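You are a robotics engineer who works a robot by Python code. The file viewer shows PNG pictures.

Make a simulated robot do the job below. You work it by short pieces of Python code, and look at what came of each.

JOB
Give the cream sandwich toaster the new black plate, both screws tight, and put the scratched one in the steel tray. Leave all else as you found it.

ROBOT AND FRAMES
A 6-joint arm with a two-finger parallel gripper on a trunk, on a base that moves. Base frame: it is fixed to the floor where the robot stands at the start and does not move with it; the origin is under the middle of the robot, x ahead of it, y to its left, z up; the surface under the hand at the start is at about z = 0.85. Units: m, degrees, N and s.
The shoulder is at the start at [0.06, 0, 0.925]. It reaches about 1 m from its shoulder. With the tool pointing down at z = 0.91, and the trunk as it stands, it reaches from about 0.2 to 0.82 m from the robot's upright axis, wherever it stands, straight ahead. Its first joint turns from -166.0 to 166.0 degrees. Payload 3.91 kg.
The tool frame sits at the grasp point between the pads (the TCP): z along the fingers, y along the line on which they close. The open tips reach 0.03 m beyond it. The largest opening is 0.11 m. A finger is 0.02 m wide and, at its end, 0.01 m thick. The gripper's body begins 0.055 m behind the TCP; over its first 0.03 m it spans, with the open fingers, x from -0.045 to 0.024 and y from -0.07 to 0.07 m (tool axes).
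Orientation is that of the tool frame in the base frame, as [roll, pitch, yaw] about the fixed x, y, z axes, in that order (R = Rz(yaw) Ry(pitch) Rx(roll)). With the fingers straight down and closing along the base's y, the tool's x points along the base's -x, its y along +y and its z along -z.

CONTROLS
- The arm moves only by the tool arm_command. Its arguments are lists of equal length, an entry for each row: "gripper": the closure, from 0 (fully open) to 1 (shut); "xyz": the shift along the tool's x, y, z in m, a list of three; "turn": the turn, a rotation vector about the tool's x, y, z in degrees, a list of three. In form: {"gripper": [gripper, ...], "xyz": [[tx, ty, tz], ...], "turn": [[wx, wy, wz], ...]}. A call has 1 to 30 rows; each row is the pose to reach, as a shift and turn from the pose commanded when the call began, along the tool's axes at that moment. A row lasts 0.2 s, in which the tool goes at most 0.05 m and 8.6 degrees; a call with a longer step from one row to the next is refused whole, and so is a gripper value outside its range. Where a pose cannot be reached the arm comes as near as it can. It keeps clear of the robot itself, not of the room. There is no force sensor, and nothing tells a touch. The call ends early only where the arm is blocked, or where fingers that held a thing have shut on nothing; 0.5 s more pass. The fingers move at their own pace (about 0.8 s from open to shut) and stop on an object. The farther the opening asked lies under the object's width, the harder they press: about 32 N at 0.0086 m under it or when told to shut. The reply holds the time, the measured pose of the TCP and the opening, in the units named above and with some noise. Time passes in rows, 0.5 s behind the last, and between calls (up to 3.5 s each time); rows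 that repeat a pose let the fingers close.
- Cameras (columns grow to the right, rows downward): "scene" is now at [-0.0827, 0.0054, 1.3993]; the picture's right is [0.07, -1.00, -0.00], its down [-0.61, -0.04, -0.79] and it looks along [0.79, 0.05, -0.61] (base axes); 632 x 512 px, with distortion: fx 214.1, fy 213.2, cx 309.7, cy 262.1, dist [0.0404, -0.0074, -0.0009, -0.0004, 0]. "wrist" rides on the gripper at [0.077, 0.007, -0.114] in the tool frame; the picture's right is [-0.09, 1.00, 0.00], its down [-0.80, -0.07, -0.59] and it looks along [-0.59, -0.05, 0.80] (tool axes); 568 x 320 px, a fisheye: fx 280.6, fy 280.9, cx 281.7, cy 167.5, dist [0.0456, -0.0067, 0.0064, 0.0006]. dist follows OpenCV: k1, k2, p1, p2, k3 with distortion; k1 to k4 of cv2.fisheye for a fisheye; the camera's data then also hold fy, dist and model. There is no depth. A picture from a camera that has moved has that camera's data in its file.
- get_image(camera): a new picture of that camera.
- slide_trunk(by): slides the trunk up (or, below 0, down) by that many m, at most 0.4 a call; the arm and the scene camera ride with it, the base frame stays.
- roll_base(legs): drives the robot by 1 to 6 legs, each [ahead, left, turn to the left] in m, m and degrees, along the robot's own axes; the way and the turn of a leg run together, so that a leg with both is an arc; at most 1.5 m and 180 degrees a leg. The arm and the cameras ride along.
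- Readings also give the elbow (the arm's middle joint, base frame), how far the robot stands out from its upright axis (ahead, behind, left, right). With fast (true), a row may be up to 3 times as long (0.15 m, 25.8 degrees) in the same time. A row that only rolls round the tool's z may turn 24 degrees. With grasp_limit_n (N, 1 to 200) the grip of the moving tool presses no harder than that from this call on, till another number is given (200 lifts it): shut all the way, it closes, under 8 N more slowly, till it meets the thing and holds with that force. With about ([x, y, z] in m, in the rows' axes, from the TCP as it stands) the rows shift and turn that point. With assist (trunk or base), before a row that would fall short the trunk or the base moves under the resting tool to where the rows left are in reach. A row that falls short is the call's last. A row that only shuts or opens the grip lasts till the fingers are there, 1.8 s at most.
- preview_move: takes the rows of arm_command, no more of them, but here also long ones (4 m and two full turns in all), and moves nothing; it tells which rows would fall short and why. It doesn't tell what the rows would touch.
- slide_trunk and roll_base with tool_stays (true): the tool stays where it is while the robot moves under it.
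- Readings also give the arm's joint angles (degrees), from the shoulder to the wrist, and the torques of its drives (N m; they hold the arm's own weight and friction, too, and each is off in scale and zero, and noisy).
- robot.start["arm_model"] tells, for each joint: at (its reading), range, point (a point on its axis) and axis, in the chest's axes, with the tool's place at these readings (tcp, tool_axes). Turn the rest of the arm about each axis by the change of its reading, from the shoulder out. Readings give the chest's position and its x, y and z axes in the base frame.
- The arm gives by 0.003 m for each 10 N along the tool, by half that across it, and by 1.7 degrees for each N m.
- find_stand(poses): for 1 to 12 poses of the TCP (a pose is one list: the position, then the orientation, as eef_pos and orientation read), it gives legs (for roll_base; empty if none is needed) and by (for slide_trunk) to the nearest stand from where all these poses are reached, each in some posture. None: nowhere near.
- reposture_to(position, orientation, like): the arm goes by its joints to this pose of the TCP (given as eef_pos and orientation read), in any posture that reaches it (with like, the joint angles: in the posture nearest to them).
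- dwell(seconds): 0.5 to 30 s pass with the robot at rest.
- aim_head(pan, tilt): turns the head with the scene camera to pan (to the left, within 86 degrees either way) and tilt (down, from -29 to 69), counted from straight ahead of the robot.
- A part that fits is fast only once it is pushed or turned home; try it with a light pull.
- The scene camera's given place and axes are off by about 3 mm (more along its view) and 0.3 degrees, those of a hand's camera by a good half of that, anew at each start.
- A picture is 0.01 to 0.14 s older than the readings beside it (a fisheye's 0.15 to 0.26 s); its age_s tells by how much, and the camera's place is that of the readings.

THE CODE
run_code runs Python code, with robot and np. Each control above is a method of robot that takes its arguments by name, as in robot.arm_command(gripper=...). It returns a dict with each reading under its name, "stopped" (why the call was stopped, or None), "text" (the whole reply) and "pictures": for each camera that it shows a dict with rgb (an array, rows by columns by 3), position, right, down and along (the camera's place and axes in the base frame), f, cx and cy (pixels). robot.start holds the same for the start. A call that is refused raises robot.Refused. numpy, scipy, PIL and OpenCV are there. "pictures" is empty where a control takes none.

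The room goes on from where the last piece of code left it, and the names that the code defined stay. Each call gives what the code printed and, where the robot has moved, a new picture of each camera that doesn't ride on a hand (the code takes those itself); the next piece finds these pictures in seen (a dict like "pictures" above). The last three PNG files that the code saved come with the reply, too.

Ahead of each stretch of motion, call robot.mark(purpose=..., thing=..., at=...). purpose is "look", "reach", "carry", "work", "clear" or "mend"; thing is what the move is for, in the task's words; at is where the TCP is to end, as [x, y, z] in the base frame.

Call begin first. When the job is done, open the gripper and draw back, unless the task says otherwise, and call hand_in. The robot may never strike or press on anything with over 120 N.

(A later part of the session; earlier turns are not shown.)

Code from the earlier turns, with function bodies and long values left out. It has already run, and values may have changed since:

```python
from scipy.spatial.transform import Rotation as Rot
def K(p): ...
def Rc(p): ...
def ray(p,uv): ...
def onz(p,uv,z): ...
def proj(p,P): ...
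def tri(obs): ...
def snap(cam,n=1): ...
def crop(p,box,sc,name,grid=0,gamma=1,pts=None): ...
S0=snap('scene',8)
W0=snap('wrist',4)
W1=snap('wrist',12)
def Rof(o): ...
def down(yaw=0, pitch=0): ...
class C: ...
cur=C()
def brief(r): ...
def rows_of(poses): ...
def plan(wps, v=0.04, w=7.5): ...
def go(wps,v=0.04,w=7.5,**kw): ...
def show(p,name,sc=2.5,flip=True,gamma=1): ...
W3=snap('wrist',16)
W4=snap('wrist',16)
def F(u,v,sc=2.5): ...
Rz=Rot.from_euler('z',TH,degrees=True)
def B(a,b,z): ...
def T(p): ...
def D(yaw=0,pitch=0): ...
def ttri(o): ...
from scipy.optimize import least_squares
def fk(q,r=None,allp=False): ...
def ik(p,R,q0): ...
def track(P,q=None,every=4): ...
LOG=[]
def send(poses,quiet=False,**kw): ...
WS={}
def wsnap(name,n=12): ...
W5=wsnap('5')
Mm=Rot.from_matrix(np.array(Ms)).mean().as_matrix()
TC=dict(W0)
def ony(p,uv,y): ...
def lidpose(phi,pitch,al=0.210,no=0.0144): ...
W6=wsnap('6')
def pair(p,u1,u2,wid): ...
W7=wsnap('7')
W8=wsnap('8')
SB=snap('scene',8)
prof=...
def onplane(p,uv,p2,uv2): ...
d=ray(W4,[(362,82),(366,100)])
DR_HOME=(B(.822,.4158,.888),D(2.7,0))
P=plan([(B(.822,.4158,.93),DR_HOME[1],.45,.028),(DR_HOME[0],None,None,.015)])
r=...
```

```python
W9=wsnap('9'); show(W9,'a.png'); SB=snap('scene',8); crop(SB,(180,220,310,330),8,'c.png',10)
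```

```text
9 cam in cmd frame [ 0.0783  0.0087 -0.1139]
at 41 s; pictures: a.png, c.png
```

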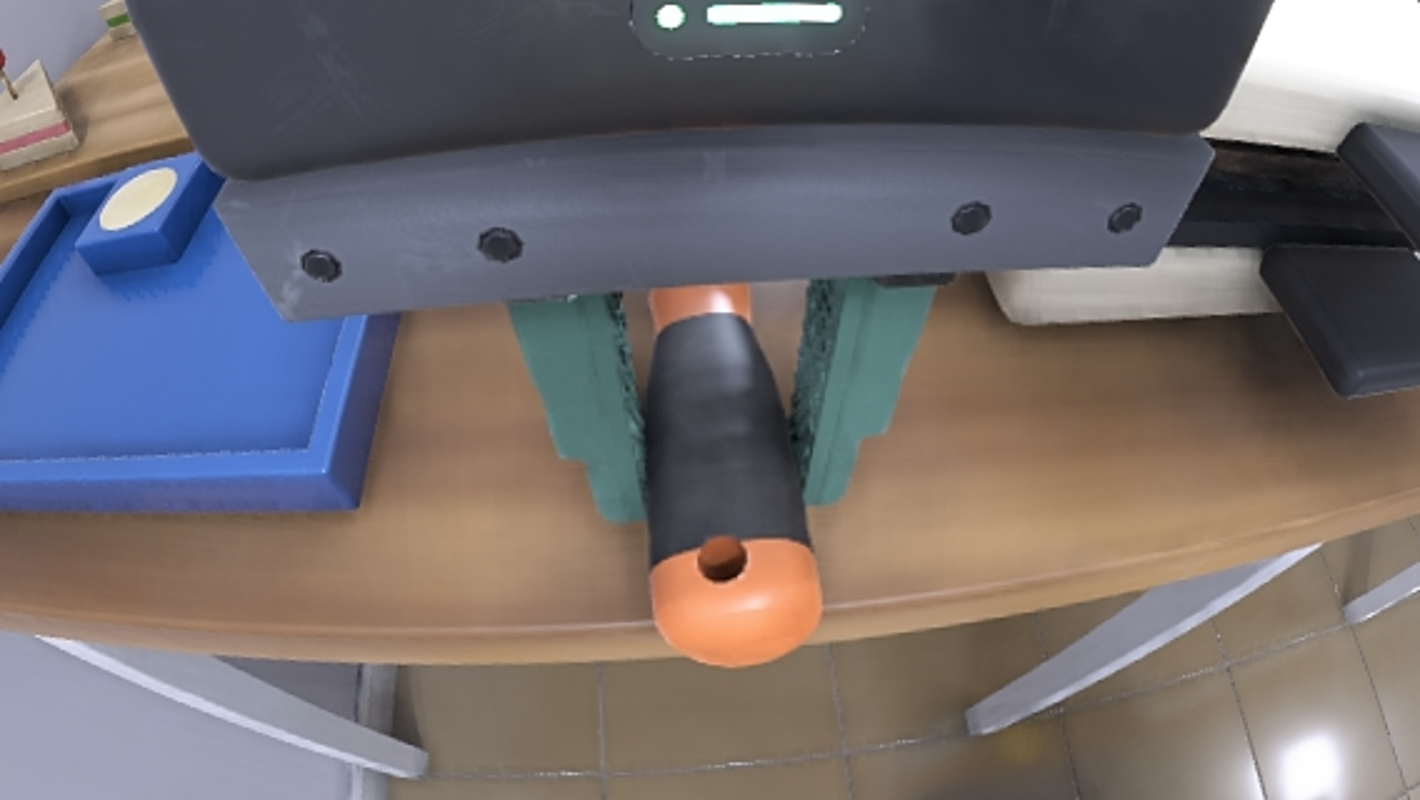

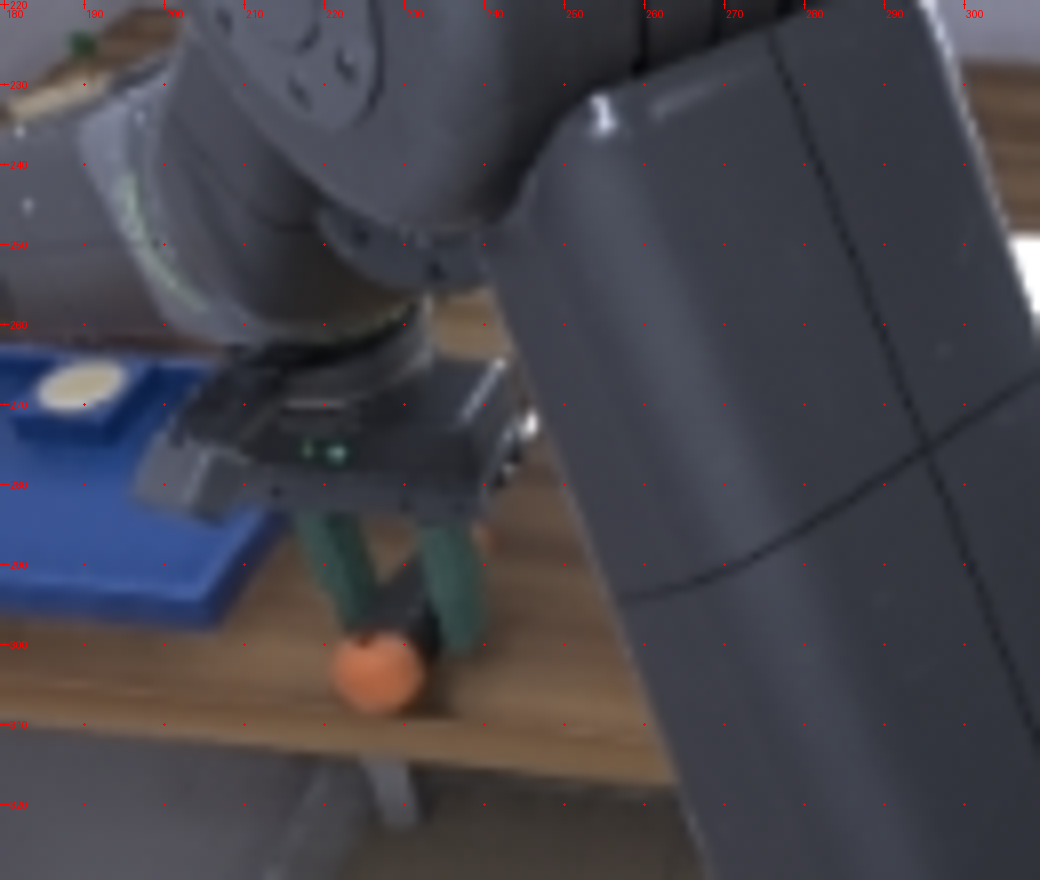

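```python
print('edge',T(onz(W9,[F(300,626),F(600,623),F(900,598),F(1200,542)],.85)), 'butt',T(onz(W9,[F(735,667)],.875)))
DR_EDGE=(B(.526,.635,.8852),D(0,0))
send(plan([(DR_EDGE[0],None,None,.005)]))
robot.mark(purpose='clear',thing='screwdriver',at=B(.524,.63,.95).tolist())
send([(cur.p,cur.R,.45)],quiet=True)
p,R=lidpose(0.8,8,al=.208)
robot.mark(purpose='reach',thing="toaster's lid handle",at=p.tolist())
r=go([(B(.522,.633,.93),D(0,2),.4,.025),(B(.51,.60,.995),D(0,6),.2),(B(.515,.45,1.015),D(0,8),0),(p-R.apply([0,0,.035]),R,0,.025)])
```

```text
edge [[0.4987 0.7453 0.85  ]
 [0.4985 0.6653 0.85  ]
 [0.4977 0.592  0.85  ]
 [0.4982 0.4972 0.85  ]] butt [[0.4796 0.6357 0.875 ]]
t 41.6 cmd [0.526  0.635  0.8852] err mm [1.3 2.2 1. ] deg [-0.4  0.1 -0.1] gap 0.0329 
  q [-67.8, 36.4, 0.0, 80.8, -0.1, 63.1, 54.5] tau [-0.93, -22.59, 0.55, -11.81, -1.3, -0.19, -0.04] chest [0.0474, 0.2927, 0.924]
t 45.3 cmd [0.5234 0.4082 0.9868] err mm [2.  1.  0.1] deg [-0.2   0.1   0.17] gap 0.1101 
  q [-48.9, 10.5, 0.0, 99.9, -5.2, 63.4, 37.3] tau [-1.28, -9.57, 0.89, -13.11, -1.56, -0.06, 0.01] chest [0.0475, 0.2926, 0.9242]
at 45 s; pictures: scene
```

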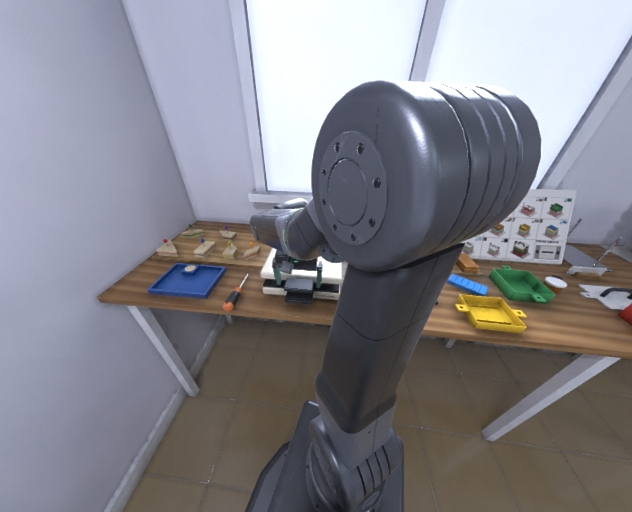

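```python
W10=wsnap('10'); show(W10,'a.png'); SB=snap('scene',8); crop(SB,(180,220,310,330),8,'c.png',10)
```

```text
10 cam in cmd frame [ 0.0741  0.006  -0.1137]
at 45 s; pictures: a.png, c.png
```

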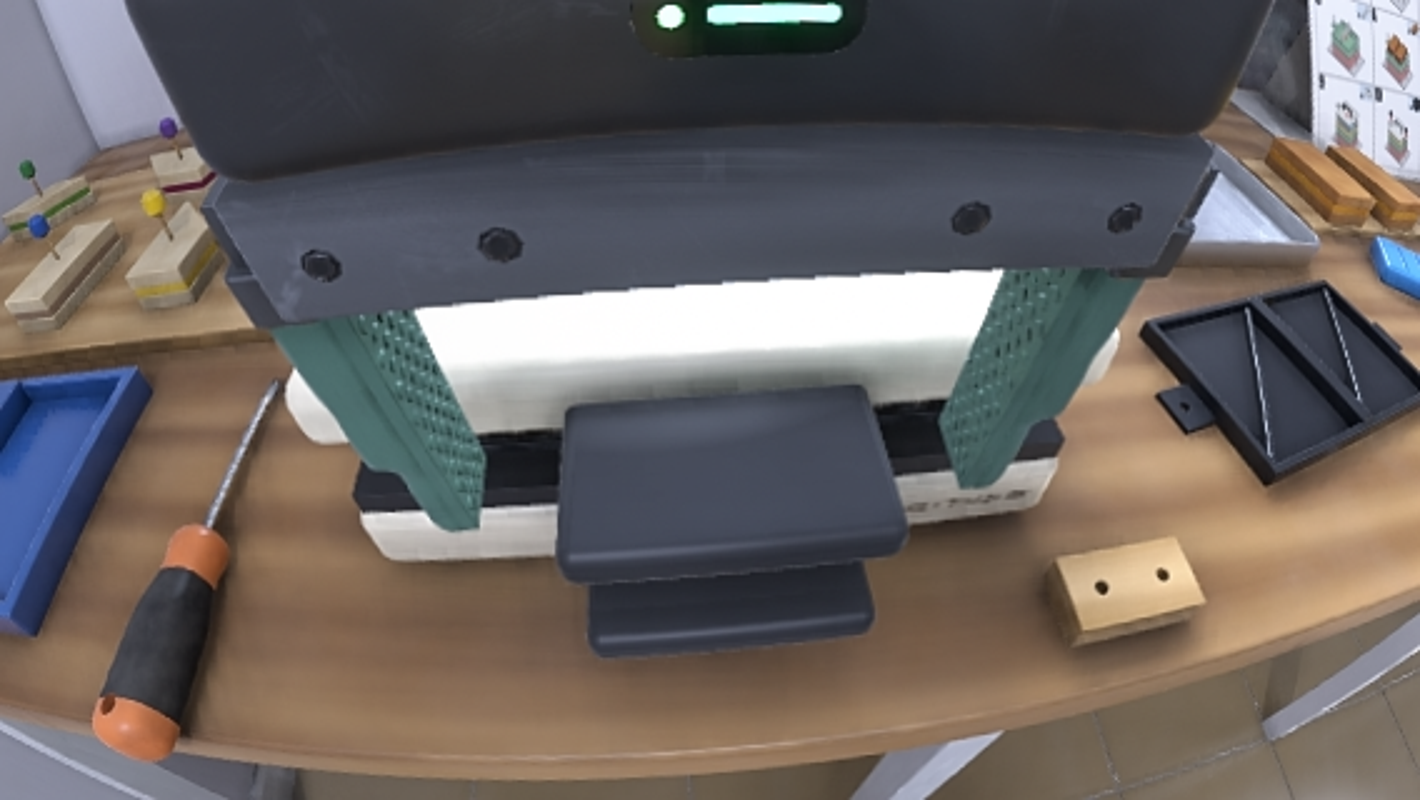

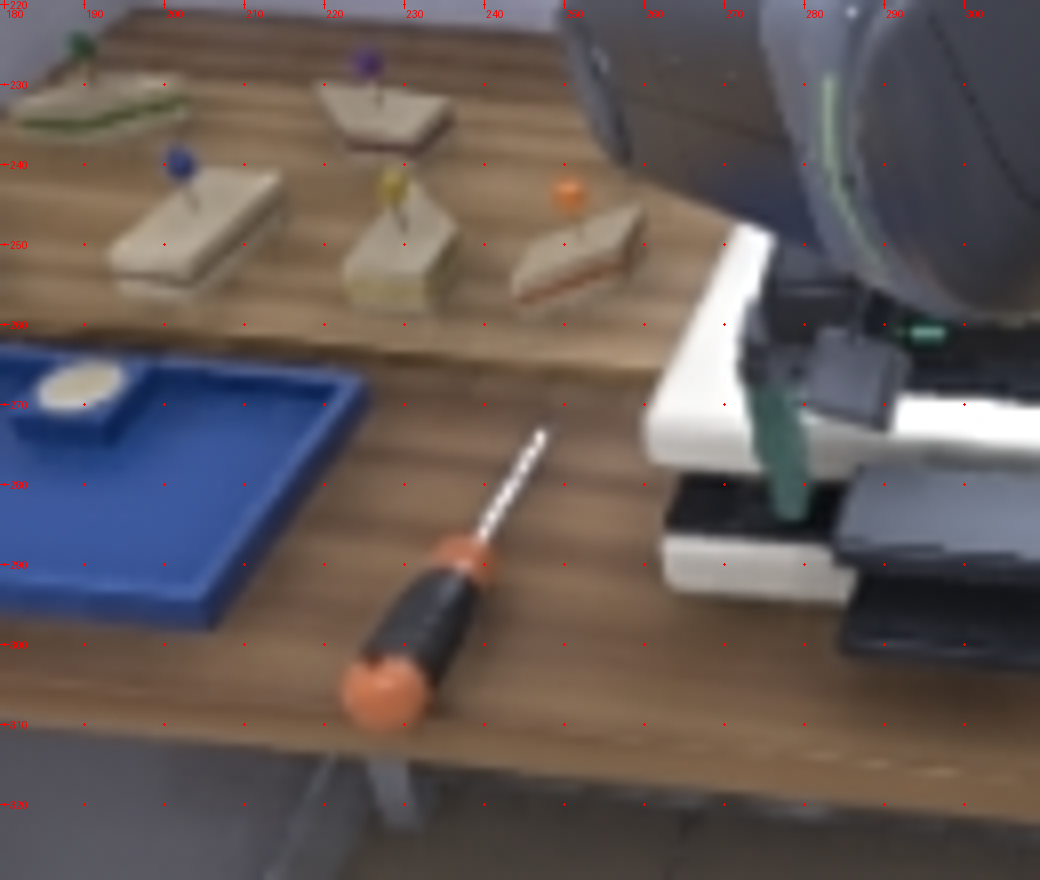

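```python
print('handle',pair(W10,F(907,529),F(557,557),.09), T(W10['position']))
print('base handle',pair(W10,F(874,610),F(587,634),.09),pair(W7,F(883,556),F(557,582),.09))
print('hole',ttri([(W7,F(1132,536)),(W10,F(1102,587)),(S0,(210.7,283.8))]),T(onz(W7,[F(1132,536),F(1196,524)],.87)),T(onz(W10,[F(1102,587),F(1163,574)],.87)))
print('deck',T(onz(W7,[F(308,430),F(1087,372)],.902)),T(onz(W10,[F(352,496),F(1065,438)],.902)), T(onz(W3,[(555.5,11)],.902)))
print('drv',T(onz(W10,[F(279,378),F(210,526),F(130,752)],.867)))
```

```text
handle (array([0.5249, 0.4027, 0.9359]), np.float64(0.2145), np.float64(5.1)) [0.4342 0.4142 1.0891]
base handle (array([0.5254, 0.4027, 0.887 ]), np.float64(0.2153), np.float64(-8.0)) (array([0.5222, 0.4089, 0.8884]), np.float64(0.2183), np.float64(-7.5))
hole (array([0.5242, 0.2708, 0.8751]), [array([-2.1,  1.4]), array([ 2.3, -1.9]), array([ 0.1, -0.2])]) [[0.5258 0.2695 0.87  ]
 [0.5256 0.2404 0.87  ]] [[0.5278 0.2641 0.87  ]
 [0.5278 0.2348 0.87  ]]
deck [[0.5714 0.5383 0.902 ]
 [0.573  0.2798 0.902 ]] [[0.5715 0.5309 0.902 ]
 [0.5748 0.2743 0.902 ]] [[0.5756 0.5401 0.902 ]]
drv [[0.6717 0.6165 0.867 ]
 [0.5827 0.6211 0.867 ]
 [0.4814 0.6254 0.867 ]]
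at 45 s; pictures: none, as the robot has not moved
```

```python
def withpose(p,pos,Rm):
    q=dict(p); q.update(position=np.array(pos),right=Rm[:,0],down=Rm[:,1],along=Rm[:,2]); return q
def pnp(p,X,uv,sp=0.01,sr=1.0,quiet=False):
    X=np.array(X);uv=np.array(uv);R0=Rc(p)
    def mk(x): return withpose(p,p['position']+Rz.apply(x[:3]),Rot.from_rotvec(Rz.apply(x[3:])).as_matrix()@R0)
    def f(x): return np.r_[(proj(mk(x),X)-uv).ravel()/.4,x[:3]/sp,x[3:]/np.radians(sr)]
    s=least_squares(f,np.zeros(6),loss='soft_l1',x_scale=1e-3)
    if not quiet: print('dpos mm',(s.x[:3]*1e3).round(1),'drot',np.degrees(s.x[3:]).round(2),'res',np.linalg.norm(proj(mk(s.x),X)-uv,axis=1).round(1))
    return mk(s.x)
M=[((153,92),(168,127),.91),((12,138),(27,169),.91),((132,158),(153,202),.91),((17,186),(38,226),.91),((106,324),(137,368),.868),((1132,536),(1102,587),.87),((1196,524),(1163,574),.87),((1207,485),(1174,537),.87),((1209,356),(1186,406),.855),((1213,385),(1189,434),.85),((1297,438),(1267,485),.85),((1284,735),(1271,740),0),((308,430),(352,496),.902),((1087,372),(1065,438),.902),((1342,241),(1327,281),.864),((1243,552),(1206,600),.87)]
X=[onz(W7,[F(*a)],z)[0] for a,b,z in M]
q=pnp(W10,X,[F(*b) for a,b,z in M])
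for n,p in WS.items():
    print(n,T(Rot.from_matrix(Rc(p)@Mm.T@p['cR'].inv().as_matrix()).as_rotvec(degrees=True)).round(2), (T(p['position']-p['cp']-p['cR'].apply([.077,.007,-.114]))*1e3).round(1))
for cp,cR,rr in LOG:
    P,RR=fk(rr['joint angles'],rr); print((T(np.array(rr['eef_pos'])-cp)*1e3).round(1),(T(P-cp)*1e3).round(1),T((RR*cR.inv()).as_rotvec(degrees=True)).round(2),rr['robot x, y, heading'],rr['chest axes'][0])
```

```text
dpos mm [-2.6  5.9  2. ] drot [ 0.2  -0.09 -0.14] res [0.1 0.1 0.3 0.9 0.8 0.  0.3 0.4 0.4 0.3 0.6 1.4 0.5 0.5 1.3 0.3]
5 [-0.13 -0.22  0.14] [-0.2  2.4 -2. ]
6 [ 0.11 -0.19 -0.4 ] [-1.3  2.3 -0.9]
7 [ 0.04 -0.02  0.24] [-4.6  1.5  0.7]
8 [-0.2 -0.   0.2] [-0.5  1.6 -3.9]
9 [-0.35 -0.07 -0.14] [-1.3  1.7 -0.1]
10 [-0.18  0.01  0.29] [ 2.9 -1.   0.1]
[ 1.9  3.2 -2.5] [ 0.4  4.1 -1.9] [-0.17 -0.17  0.16] [0.0475, 0.2914, 0.1] [1.0, 0.005, -0.0012]
[-0.   2.9 -3.3] [ 0.   4.3 -2. ] [-0.04  0.07 -0.28] [0.0475, 0.2914, 0.1] [1.0, 0.005, -0.0013]
[-0.2  3.1 -1.4] [ 0.2  4.  -0.9] [-0.01 -0.16 -0.42] [0.0475, 0.2915, 0.1] [1.0, 0.0052, -0.0012]
[-3.3  3.1 -1.1] [-3.2  2.9  0.9] [0.04 0.04 0.18] [0.0475, 0.2914, 0.1] [1.0, 0.0049, 0.0007]
[ 0.   1.6 -0.4] [-0.1  1.9  0.4] [-0.1   0.11  0.21] [0.0476, 0.2914, 0.1] [1.0, 0.0049, -0.0002]
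[ 0.8  1.1 -2.7] [-0.9  2.6 -1.7] [-0.23  0.2   0.18] [0.0475, 0.2914, 0.1] [1.0, 0.0049, -0.0014]
[-0.7  2.3 -1.7] [-0.7  2.3 -1. ] [-0.2   0.12 -0.3 ] [0.0475, 0.2914, 0.1] [1.0, 0.0048, -0.0016]
[ 0.4  2.  -0.2] [-1.1  2.3 -1. ] [-0.32  0.04 -0.18] [0.0475, 0.2914, 0.1] [1.0, 0.0049, -0.0003]
[1.3 2.2 1. ] [-0.8  1.2  0.1] [-0.4   0.09 -0.17] [0.0475, 0.2914, 0.1] [1.0, 0.0049, -0.0002]
[0.4 3.6 0.2] [-1.   2.4 -0.3] [-0.4   0.09 -0.07] [0.0475, 0.2914, 0.1] [1.0, 0.0049, -0.0002]
[2.  1.  0.1] [ 2.1  1.1 -0.4] [-0.23  0.16  0.15] [0.0475, 0.2914, 0.1] [1.0, 0.0049, -0.0002]
at 45 s; pictures: none, as the robot has not moved
```

```python
from scipy.ndimage import uniform_filter1d
def smooth(wps,v=0.042,w=8.0,k=3,tail=1):
    P=[(cur.p,cur.R,cur.g)]+(plan(wps,v,w) if not isinstance(wps,tuple) else list(wps))
    pos=np.array([x[0] for x in P]); qs=np.array([x[1].as_quat() for x in P]); gs=np.array([x[2] for x in P],float)
    for i in range(1,len(qs)):
        if qs[i]@qs[i-1]<0: qs[i]*=-1
    A=np.c_[pos,qs,gs]; ker=np.array([.45,.38,.14,.03]) if k==3 else np.array([.7,.25,.05])
    n=len(ker); A=np.vstack([np.repeat(A[:1],n-2,0),A,np.repeat(A[-1:],n-1,0)])
    out=[]
    for i in range(n-1,len(A)):
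        x=sum(ker[j]*A[i-j] for j in range(n)); out.append((x[:3],Rot.from_quat(x[3:7]),float(np.clip(x[7],0,1))))
    return out
def mv(wps,v=0.042,w=8.0,k=3,**kw): return send(smooth(wps,v,w,k),**kw)
H=np.array([0.7378,0.917]); LB=0.4085
p,R=lidpose(0.8,8,al=.206)
robot.mark(purpose='reach',thing="toaster's lid handle",at=p.tolist())
r=send(smooth([(p,R,0)],v=.02,k=2)+[(p,R,1.0)],grasp_limit_n=8)
if abs(r['finger_gap']-.09)<.004:
    robot.mark(purpose='work',thing="toaster's lid (open again)",at=lidpose(104,8,al=.206)[0].tolist())
    r=send([lidpose(f,8,al=.206)+(1.0,) for f in (3,7,13,20,27,34,41,48,55,62,69,76,83,89,94,98,101,103,103.8,104)])
W11=wsnap('11'); show(W11,'a.png')
```

```text
t 48.2 cmd [0.5295 0.4085 0.9521] err mm [1.9 2.1 0.8] deg [0.1  0.   0.21] gap 0.0899 
  q [-48.6, 13.3, 0.0, 102.9, -5.5, 57.2, 37.7] tau [-0.21, -11.69, 0.59, -11.77, -2.15, 0.49, 0.16] chest [0.0483, 0.2929, 0.9241]
t 52.5 cmd [0.7991 0.4085 1.1312] err mm [ 2.   4.1 -0.4] deg [-0.   0.2  0.2] gap 0.09 
  q [-33.8, 42.6, 0.0, 30.4, -2.7, 99.6, 19.4] tau [1.63, -26.07, 0.61, -14.45, -2.75, 0.28, 0.07] chest [0.0494, 0.2938, 0.9244]
11 cam in cmd frame [ 0.0758  0.0087 -0.1164]
at 53 s; pictures: scene, a.png
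```

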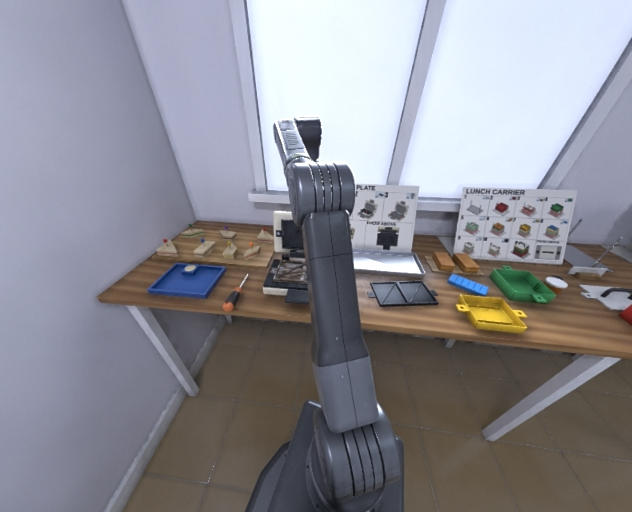

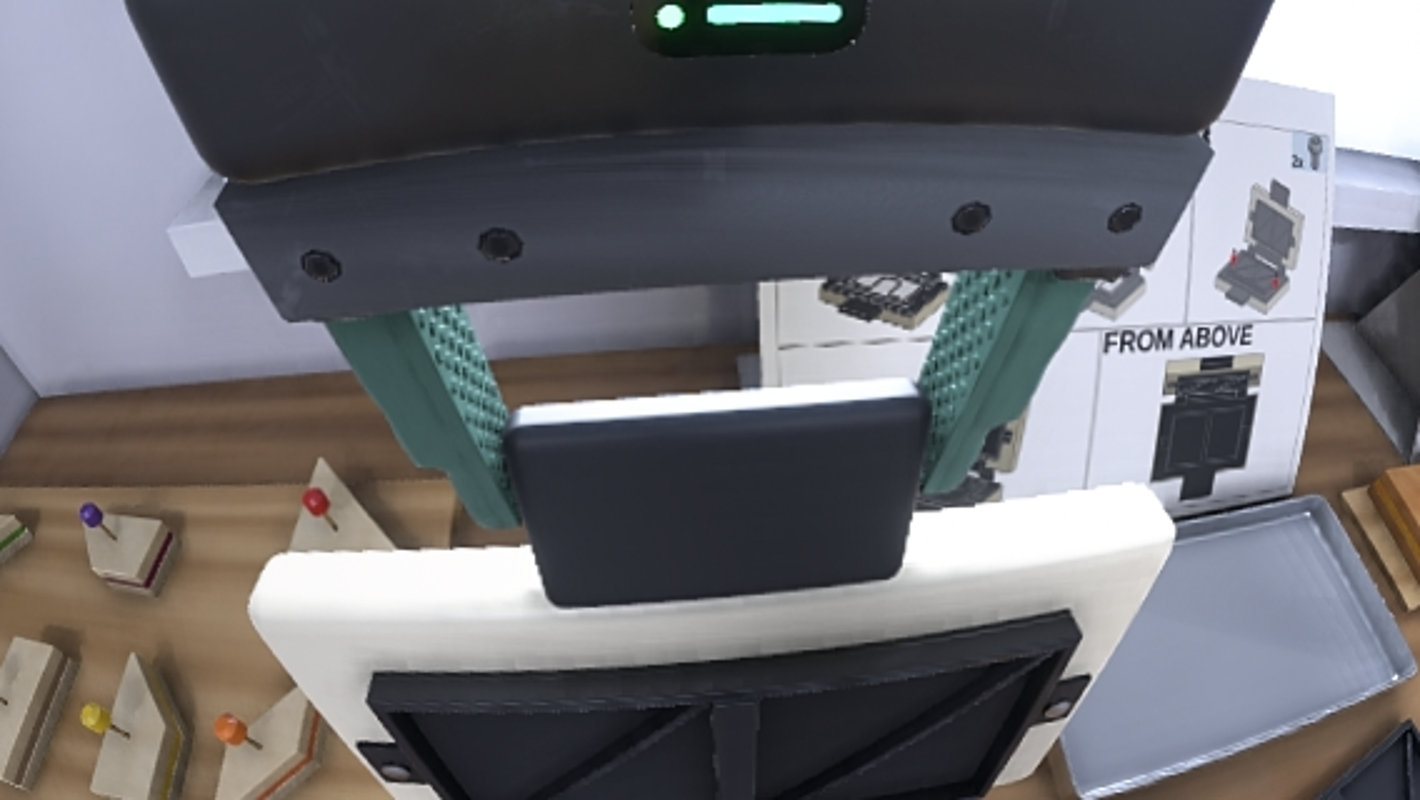

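```python
print(pair(W11,F(1082,638),F(366,700),.196))
def O(yaw=0,pitch=0,roll=0): return D(yaw,pitch)*Rot.from_euler('z',roll,degrees=True)
robot.mark(purpose='clear',thing="toaster's lid",at=B(.79,.409,1.18).tolist())
send([(cur.p,cur.R,0.0)],quiet=True)
wps=[(B(.793,.409,1.175),O(0,10,0),0,.025),(B(.74,.43,1.185),O(0,16,-15),0.1),(B(.63,.52,1.14),O(0,32,-50),.2),(B(.53,.59,1.08),O(0,50,-90),.3),(B(.455,.625,1.0),O(0,68,-130),.4),(B(.43,.632,.92),O(0,83,-165),.45),(B(.44,.632,.869),O(0,89,-180),.45)]
P=smooth(wps); track(P); print(len(P))
print(robot.preview_move(**rows_of([w[:3] for w in wps]))['text'])
```

```text
(array([0.7674, 0.4096, 1.0614]), np.float64(0.1474), np.float64(101.6))
0 [0.798 0.409 1.141] [-34.  42.   0.  30.  -3. 100.  20.] 0.0
4 [0.753 0.425 1.182] [-38.  33.   0.  39.  -6.  94.  12.] 0.0
8 [0.668 0.488 1.156] [-51.  20.   0.  66. -17.  74.   2.] 0.0
12 [0.592 0.546 1.118] [-66.  14.   0.  86. -36.  60.   1.] 0.0
16 [0.528 0.59  1.076] [-79.  14.   0. 101. -58.  56.   4.] 0.0
20 [0.477 0.615 1.023] [-87.  20.   0. 112. -77.  62.   6.] 0.0
24 [0.444 0.628 0.964] [-93.  31.   0. 118. -90.  72.   1.] 0.0
28 [0.434 0.632 0.899] [-94.  46.   0. 120. -98.  83.  -6.] 0.0
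32 [0.44  0.632 0.869] [ -93.   52.    0.  119. -101.   87.   -8.] 0.0
33
would fall short: row 7 (row 7: the arm can't take that pose from this posture; short by 0.02 m and 136.0 degrees; another posture of the arm reaches the last pose; with assist the robot looks for a place from which the rows are in reach)
at 54 s; pictures: scene
```

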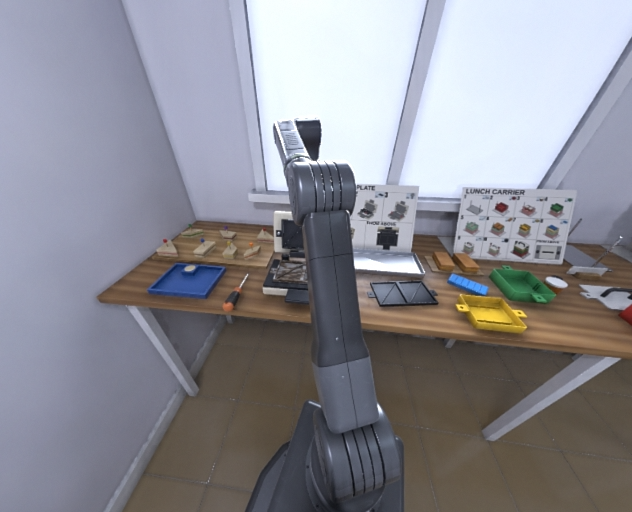

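```python
def rows_of(poses):
    tv=[];prev=np.zeros(3)
    for p,R,g in poses:
        v=(cur.R.inv()*R).as_rotvec(degrees=True); n=np.linalg.norm(v)
        if n>1e-6:
            c=[v+360*k*v/n for k in (-1,0,1)]; v=min(c,key=lambda x:np.linalg.norm(x-prev))
        tv.append(v.tolist()); prev=v
    return dict(gripper=[float(g) for p,R,g in poses],xyz=[cur.R.inv().apply(p-cur.p).tolist() for p,R,g in poses],turn=tv)
def plan(wps,v=0.042,w=8.0):
    segs=[];p0,R0,g0=cur.p,cur.R,cur.g
    for wp in wps:
        p,R,g=wp[:3]; vv=wp[3] if len(wp)>3 else v
        p=p0 if p is None else np.array(p,float); R=R0 if R is None else R; g=g0 if g is None else g
        rv=(R0.inv()*R).as_rotvec()
        c=max(1e-6,np.linalg.norm(p-p0)/vv,np.degrees(np.linalg.norm(rv))/w)
        segs.append((c,p0,p,R0,rv,g0,g)); p0,R0,g0=p,R,g
    cs=np.cumsum([0]+[s[0] for s in segs]); n=max(1,int(np.ceil(cs[-1]-1e-6))); out=[]
    for k in range(1,n+1):
        t=cs[-1]*k/n; i=min(len(segs)-1,np.searchsorted(cs,t-1e-12)-1); c,pa,pb,Ra,rv,ga,gb=segs[i]; s=min(1,(t-cs[i])/c)
        out.append((pa+(pb-pa)*s,Ra*Rot.from_rotvec(rv*s),ga+(gb-ga)*s))
    return out
P=smooth(wps,w=8.3); print(len(P))
t=robot.preview_move(**rows_of(P[:30]))['text']; print(t)
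if 'every row' in t:
    robot.mark(purpose='reach',thing='screwdriver',at=B(.521,.632,.868).tolist())
    send(P)
    W12=wsnap('12'); show(W12,'a.png',flip=False); SB=snap('scene',8); crop(SB,(160,220,310,350),7,'c.png',10)
```

```text
29
every row is in reach
t 60.8 cmd [0.44  0.632 0.869] err mm [ 1.6  1.4 -0.4] deg [-0.   0.1 -0.2] gap 0.0616 
  q [-92.5, 52.4, 0.0, 118.7, -100.5, 87.3, -8.7] tau [-1.01, -20.05, 0.94, -1.9, -0.53, 1.09, 0.05] chest [0.0481, 0.2941, 0.9248]
12 cam in cmd frame [ 0.0767  0.0064 -0.115 ]
at 61 s; pictures: scene, a.png, c.png
```

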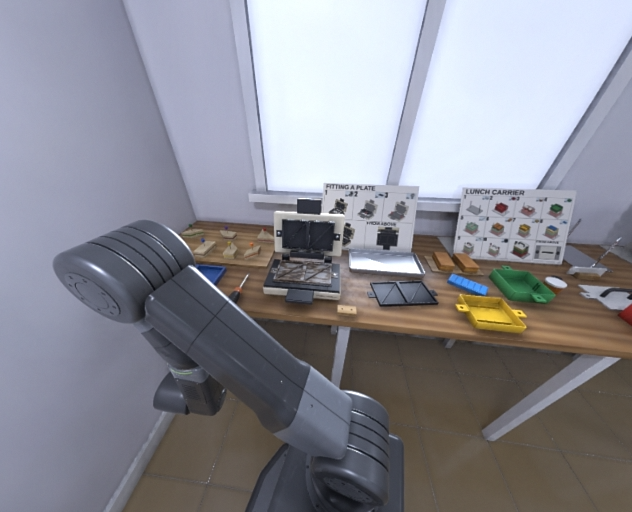

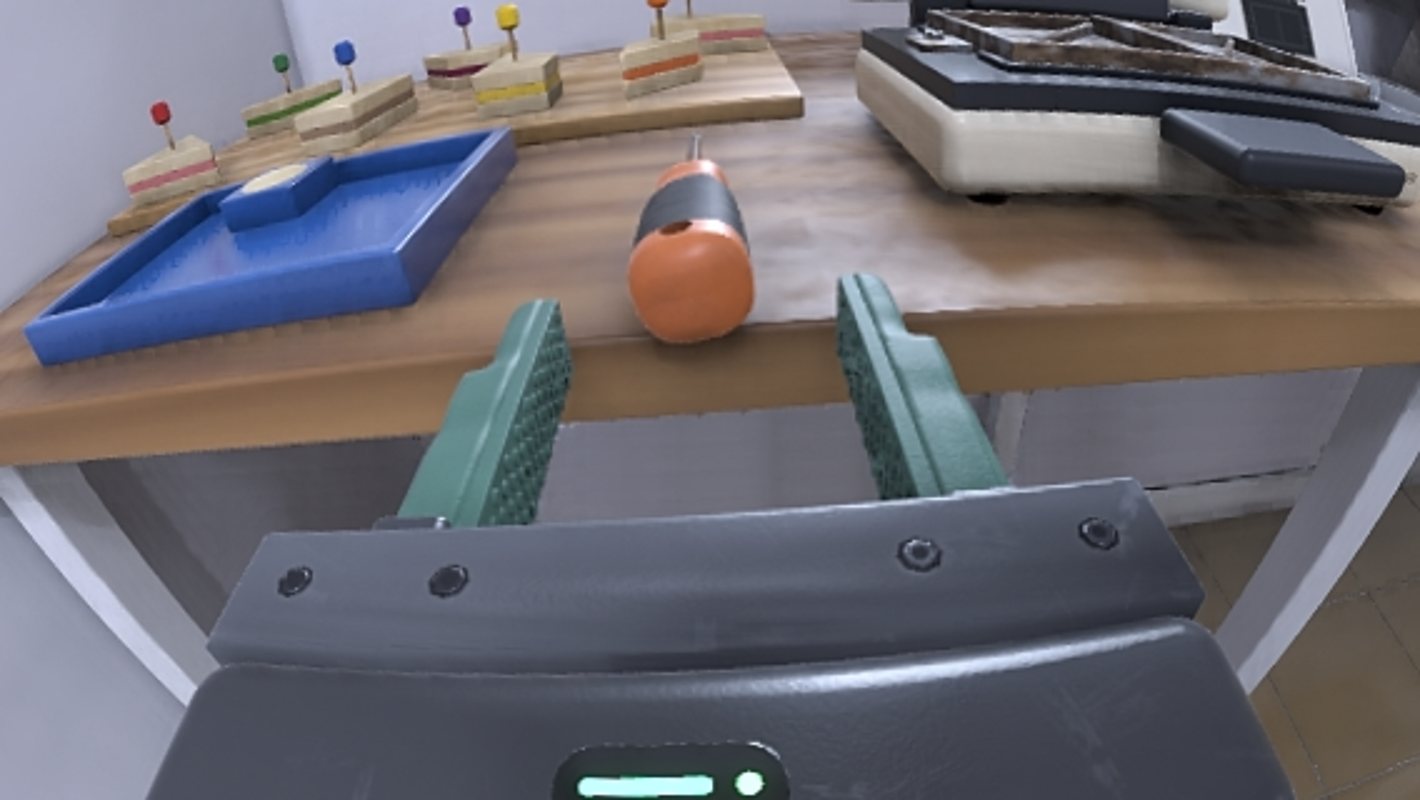

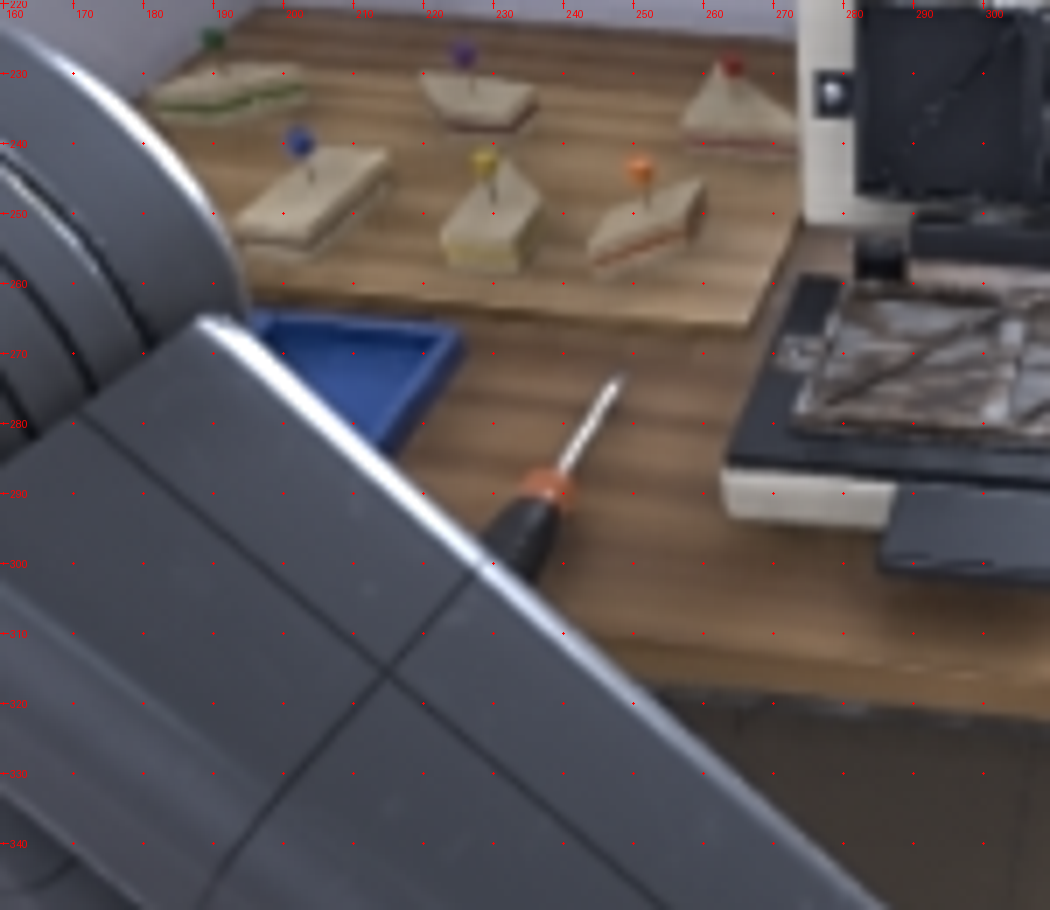

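```python
W12=wsnap('12',24)
crop(W12,(240,45,315,145),10,'a.png',5)
crop(W10,(440,5,545,180),6,'b.png',5)
crop(W12,(345,0,405,35),16,'c.png',5)
```

```text
12 cam in cmd frame [ 0.0767  0.0064 -0.115 ]
at 61 s; pictures: a.png, b.png, c.png
```

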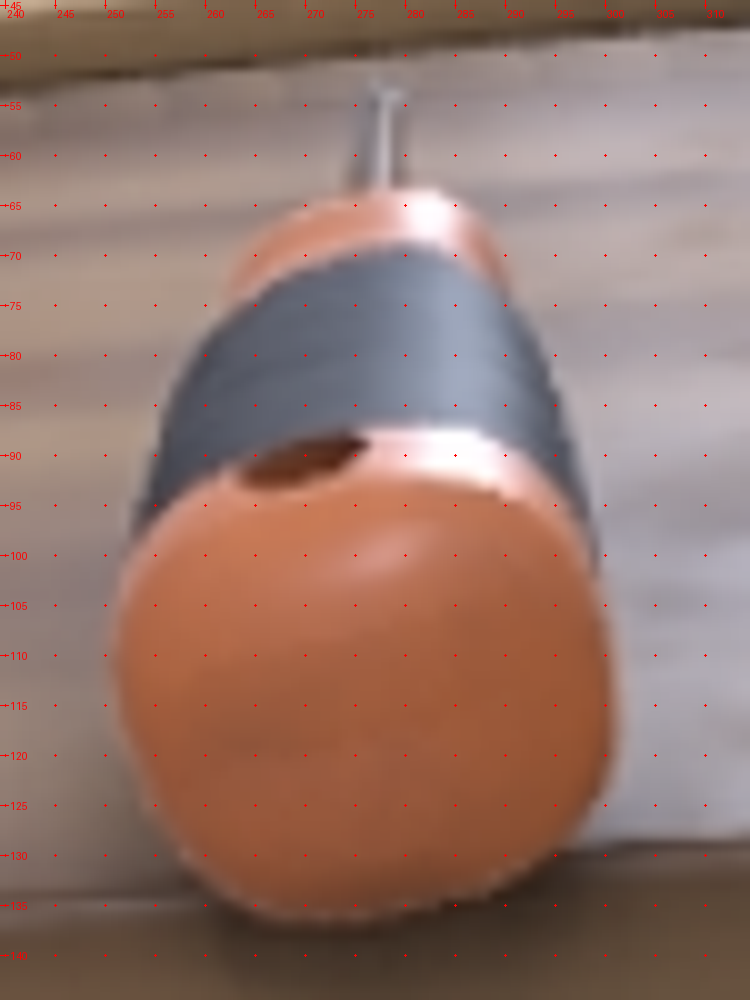

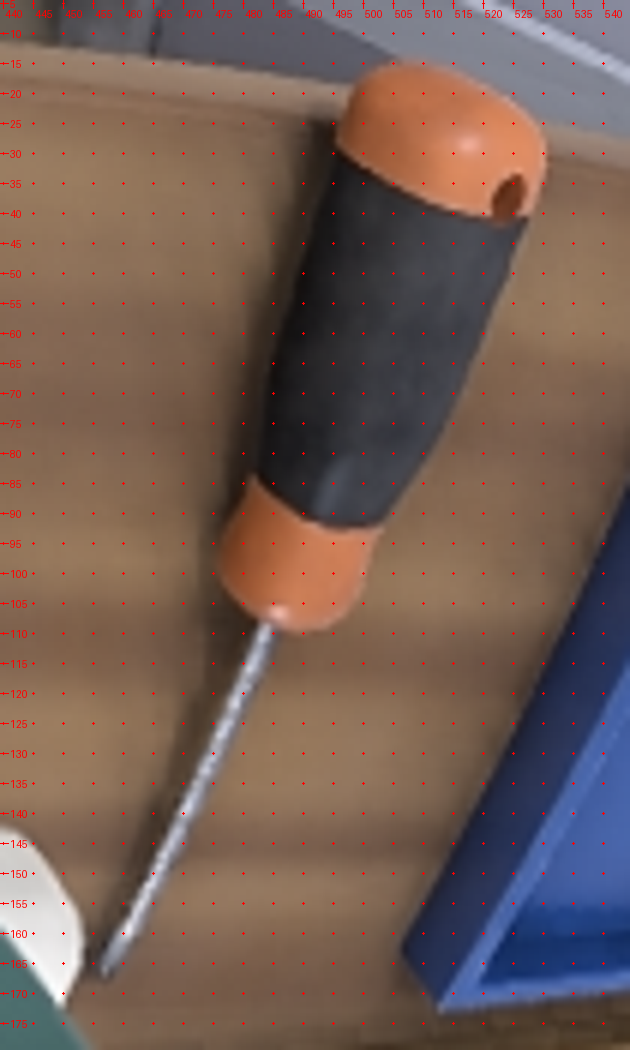

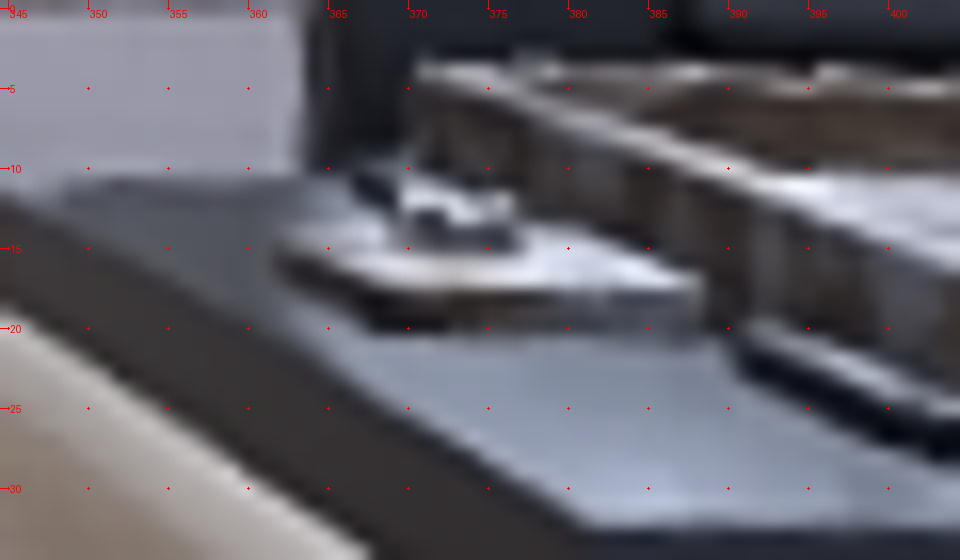

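```python
def G(u,v,sc=2.5): return ((u+.5)/sc-.5,(v+.5)/sc-.5)
V={'0':W0,'1':W1,'3':W3,'4':W4,'5':W5,'6':W6,'7':W7,'8':W8,'9':W9,'10':W10,'11':W11,'12':W12}
STALE={'1':(.003,.2),'4':(.006,1.5),'5':(.006,1),'8':(.005,.2),'9':(.005,.2),'10':(.005,.2)}
def dark(p,uv,rad=3):
    g=p['rgb'].astype(float).mean(2); u,v=int(round(uv[0])),int(round(uv[1])); w=g[v-rad:v+rad+1,u-rad:u+rad+1]; w=np.clip(np.median(w)-w,0,None)**2
    yy,xx=np.mgrid[-rad:rad+1,-rad:rad+1]; return (u+(w*xx).sum()/w.sum(),v+(w*yy).sum()/w.sum())
OBS={
'purple':{'7':F(153,92),'10':F(168,127),'12':G(462,16),'5':F(123,599),'6':F(98,515),'11':F(91,515)},
'green':{'7':F(12,138),'10':F(27,169),'12':G(280,62)},
'yellow':{'7':F(132,158),'10':F(153,202),'12':G(508,17),'6':F(104,713),'11':F(95,717),'5':F(127,788)},
'blue':{'7':F(17,186),'10':F(38,226),'12':G(344,52)},
'orange':{'6':F(238,720),'11':F(231,729),'8':F(23,596)},
'red':{'5':F(345,596),'6':F(320,499),'11':F(316,502),'8':F(177,283)},
'btBR':{'7':F(106,324),'10':(512.7,172.7),'12':G(510,127)},
'btFR':{'9':F(358,508),'10':F(34,636),'12':G(412,304)},
'deckFL':{'3':(555.5,11),'7':F(308,430),'10':F(352,496),'12':(381.5,33)},
'deckBL':{'3':(511,160.3),'4':(420,133.7),'12':(344.5,11.3)},
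'deckBR':{'1':(495.5,138),'3':(264.3,178.2),'4':(401,22.5)},
'deckFR':{'7':F(1087,372),'10':F(1065,438)},
'ls':{'3':(528.8,95.3),'4':(465.8,117.8),'12':(373,11.8)},
'rs':{'1':(513.9,84.8),'3':(274.6,100.0),'4':(465.8,17.7)},
'rimFL':{'3':(537,34),'4':(496.3,107.3),'12':G(1011,41)},
'rimBL':{'3':(502.8,152.3),'4':(438,125),'12':(370.5,3.5)},
'rimFR':{'3':(288,19.3),'4':(508.7,17),'12':G(1371,82)},
'rimBR':{'1':(519.5,124.3),'3':(298.3,165.7),'4':(425.2,42)},
'earB':{'1':(505.5,95.7),'3':(263.3,116.2),'4':(453,12.3)},
'earF':{'1':(506.5,73.3),'3':(259,81.2),'4':(475.3,6.7)},
'nhL':{'0':(552.7,103),'1':F(421,631),'7':F(1209,356),'10':F(1186,406)},
'nhR':{'0':(440.6,157),'1':F(824,441)},
'h1':{'7':F(1132,536),'10':F(1102,587)},
'h2':{'7':F(1196,524),'10':F(1163,574)},
'knob':{'1':F(189,345),'4':(317.6,62.7),'8':F(971,468)},
'card':{'4':(299.5,93),'8':(246.5,167.3)},
'dhole':{'10':(524.3,37.5),'12':(269.7,90.5)},
'dtip':{'10':(456.5,167.3),'12':(278.2,54.0)},
}
M0=np.array([.077,.007,-.114])
def BA(groups=(('rimFL','rimBL','rimFR','rimBR'),('deckFL','deckBL','deckBR','deckFR'),('ls','rs'),('h1','h2'),('nhL','nhR'))):
    vk=list(V); pk=list(OBS); X0=np.array([tri([(V[k],u) for k,u in OBS[n].items()])[0] for n in pk])
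    R0={k:Rc(V[k])@Mm.T for k in vk}; P0={k:V[k]['position']-R0[k]@M0 for k in vk}
    def un(x):
        m=M0+x[:3]; Mr=Rot.from_rotvec(x[3:6]).as_matrix()@Mm; cams={}
        for i,k in enumerate(vk):
            y=x[8+6*i:14+6*i]; Rt=Rot.from_rotvec(y[3:]).as_matrix()@R0[k]; cams[k]=withpose(V[k],P0[k]+y[:3]+Rt@m,Rt@Mr)
        return withpose(TC,m,Mr),cams,X0+x[8+6*len(vk):].reshape(-1,3)
    def f(x):
        tc,cams,X=un(x); res=[x[:3]/.0018,x[3:6]/np.radians(.18),x[6:8]/.001]
        for i,k in enumerate(vk):
            sp,sr=STALE.get(k,(.001,.08)); y=x[8+6*i:14+6*i]; res+= [y[:3]/sp,y[3:]/np.radians(sr)]
            ids=[j for j,n in enumerate(pk) if k in OBS[n]]
            if ids: res.append(((proj(cams[k],X[ids])-np.array([OBS[pk[j]][k] for j in ids]))/.5).ravel())
        e=.001+x[6]; w=.01+x[7]
        res.append(((proj(tc,[[w,-.0548-e,.03],[-w,-.0548-e,.03],[w,.0548+e,.03],[-w,.0548+e,.03],[w,-.0221-e,.03],[w,.0221+e,.03]])-np.array([(184,124),(191.5,151),(375.5,108),(373,138),(237.5,118),(319,111)]))/1.0).ravel())
        for g in groups:
            z=np.array([X[pk.index(n)][2] for n in g]); res.append((z-z.mean())/.0002)
        return np.concatenate(res)
    s=least_squares(f,np.zeros(8+6*len(vk)+X0.size),loss='soft_l1',f_scale=2,x_scale=1e-3,max_nfev=25)
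    tc,cams,X=un(s.x); print('mount',tc['position'],np.degrees(s.x[3:6]).round(2),s.x[6:8])
    for i,k in enumerate(vk): print(k,(T(s.x[8+6*i:11+6*i])*1e3).round(1),T(np.degrees(s.x[11+6*i:14+6*i])).round(2))
    for j,n in enumerate(pk): print(n,T(X[j]),[float(np.linalg.norm(proj(cams[k],X[j])[0]-u).round(1)) for k,u in OBS[n].items()])
    return tc,cams,dict(zip(pk,X))
TC2,CAM,PT=BA()
ax=onplane(CAM['10'],[(511,35.5),(502.5,59),(492.7,87.7),(483.7,109),(472,136),(458.5,163.5),(456.5,167.3)],CAM['12'],[(276.1,113.7),(278,55)])
print(T(ax))
```

```text
mount [ 0.0781  0.0081 -0.1125] [-0.04 -0.24  0.06] [ 0.     -0.0002]
0 [ 0.5 -0.2  0.2] [ 0.   -0.01 -0.03]
1 [ 2.1  2.4 -2.5] [0.02 0.   0.03]
3 [-0.5  0.  -0.7] [-0.04 -0.02  0.06]
4 [ 1.5  3.3 -0.6] [-1.03  0.72 -0.33]
5 [-4.2 -0.6 -0.6] [-0.1  -0.57 -0.01]
6 [ 1.1 -0.4  0.1] [-0.   -0.03 -0.03]
7 [ 0.6 -0.6  1. ] [ 0.03 -0.03 -0.01]
8 [-1.1 -0.3  0.4] [ 0.02  0.02 -0.09]
9 [-1.3  0.6 -0.4] [-0.  0.  0.]
10 [-1.5  5.5  3. ] [ 0.1   0.06 -0.13]
11 [-1.1 -0.5 -0.8] [-0.04  0.03  0.03]
12 [-0.6  1.3  0.4] [ 0.01  0.01 -0.02]
purple [0.9231 0.8225 0.9227] [0.0, 0.1, 0.2, 0.4, 0.4, 0.1]
green [0.9198 0.9987 0.9229] [0.1, 0.2, 0.3]
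yellow [0.7882 0.749  0.9226] [0.3, 0.0, 0.3, 0.5, 0.3, 0.3]
blue [0.7929 0.8678 0.9233] [0.2, 0.2, 0.0]
orange [0.7927 0.654  0.9221] [0.1, 0.2, 0.1]
red [0.9322 0.6373 0.9225] [0.2, 0.1, 0.2, 0.1]
btBR [0.6881 0.7318 0.8715] [0.5, 0.5, 0.0]
btFR [0.5294 0.7331 0.8522] [0.0, 0.3, 0.2]
deckFL [0.5742 0.5407 0.8996] [1.0, 0.1, 0.4, 0.7]
deckBL [0.7322 0.541  0.8996] [0.8, 5.2, 0.6]
deckBR [0.7303 0.2789 0.8997] [1.2, 0.3, 0.2]
deckFR [0.5755 0.2782 0.8997] [0.2, 0.2]
ls [0.6525 0.5238 0.9078] [0.1, 0.6, 0.6]
rs [0.6523 0.2963 0.9077] [0.2, 0.2, 0.1]
rimFL [0.5962 0.5097 0.9123] [0.2, 0.6, 0.3]
rimBL [0.7098 0.5094 0.9124] [0.4, 0.9, 0.2]
rimFR [0.5949 0.3107 0.9124] [0.2, 0.3, 0.6]
rimBR [0.7095 0.31   0.9123] [0.2, 0.2, 0.5]
earB [0.6665 0.2861 0.904 ] [0.5, 0.2, 0.3]
earF [0.6376 0.2864 0.9045] [0.8, 0.3, 0.5]
nhL [0.6201 0.1631 0.8551] [0.2, 0.2, 0.2, 0.2]
nhR [ 0.6597 -0.0609  0.8551] [0.0, 0.0]
h1 [0.5286 0.2665 0.8649] [0.1, 0.1]
h2 [0.5284 0.2366 0.8649] [0.1, 0.1]
knob [0.8526 0.3172 0.8669] [0.7, 0.5, 0.2]
card [0.9093 0.3737 0.8543] [0.1, 0.1]
dhole [0.4938 0.6381 0.8823] [0.3, 0.2]
dtip [0.6842 0.6361 0.8558] [0.2, 0.2]
[[0.4984 0.6356 0.8664]
 [0.5247 0.6358 0.8641]
 [0.5585 0.6357 0.8638]
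 [0.5872 0.6359 0.8618]
 [0.6274 0.6359 0.86  ]
 [0.6764 0.6361 0.8568]
 [0.684  0.6361 0.8563]]
at 61 s; pictures: none, as the robot has not moved
```

```python
c=ax.mean(0); d=np.linalg.svd(ax-c)[2][0]; d*=np.sign(d[0]); print(T(d),np.degrees(np.arcsin(d[2])))
def toolof(cam):
    Rt=Rc(cam)@Rc(TC2).T; return cam['position']-Rt@TC2['position'],Rot.from_matrix(Rt)
tp,tR=toolof(CAM['12']); print(T(tp-cur.p),T((tR*cur.R.inv()).as_rotvec(degrees=True)))
gp=c+d*(0.521-T(c)[0])/T(d)[0]
gR=O(np.degrees(T(d)[1]),90+np.degrees(np.arcsin(d[2])),-180)
gp_cmd=gp-(tp-cur.p); gR_cmd=(tR*cur.R.inv()).inv()*gR
print(T(gp),T(gp_cmd))
DR_AX=(gp_cmd,gR_cmd)
robot.mark(purpose='reach',thing='screwdriver',at=gp_cmd.tolist())
mv([(gp_cmd-d*.06,gR_cmd,.5),(gp_cmd,gR_cmd,.58)],v=.02)
W13=wsnap('13',16); show(W13,'a.png',flip=False)
L=0.684-0.521
crop(W13,(230,50,330,210),6,'b.png',10,pts=proj(TC2,[[0,0,L],[0,0,-.042],[.0165,0,-.034],[-.0165,0,-.034],[0,.0165,-.034],[0,-.0165,-.034]]))
```

```text
[ 0.9986  0.0023 -0.0524] -3.006172222421432
[-0.0018  0.0013 -0.0002] [ 0.0299  0.1825 -0.3083]
[0.521  0.6357 0.8651] [0.5228 0.6344 0.8654]
t 62.6 cmd [0.5228 0.6344 0.8654] err mm [ 1.1  0.2 -0.1] deg [-0.2  -0.14 -0.04] gap 0.047 
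  q [-78.6, 52.7, 0.0, 114.7, -114.0, 82.0, -11.7] tau [-1.25, -20.99, 0.63, -3.27, -0.52, 1.11, 0.01] chest [0.0484, 0.2941, 0.9248]
13 cam in cmd frame [ 0.0777  0.0069 -0.1146]
at 63 s; pictures: scene, a.png, b.png
```

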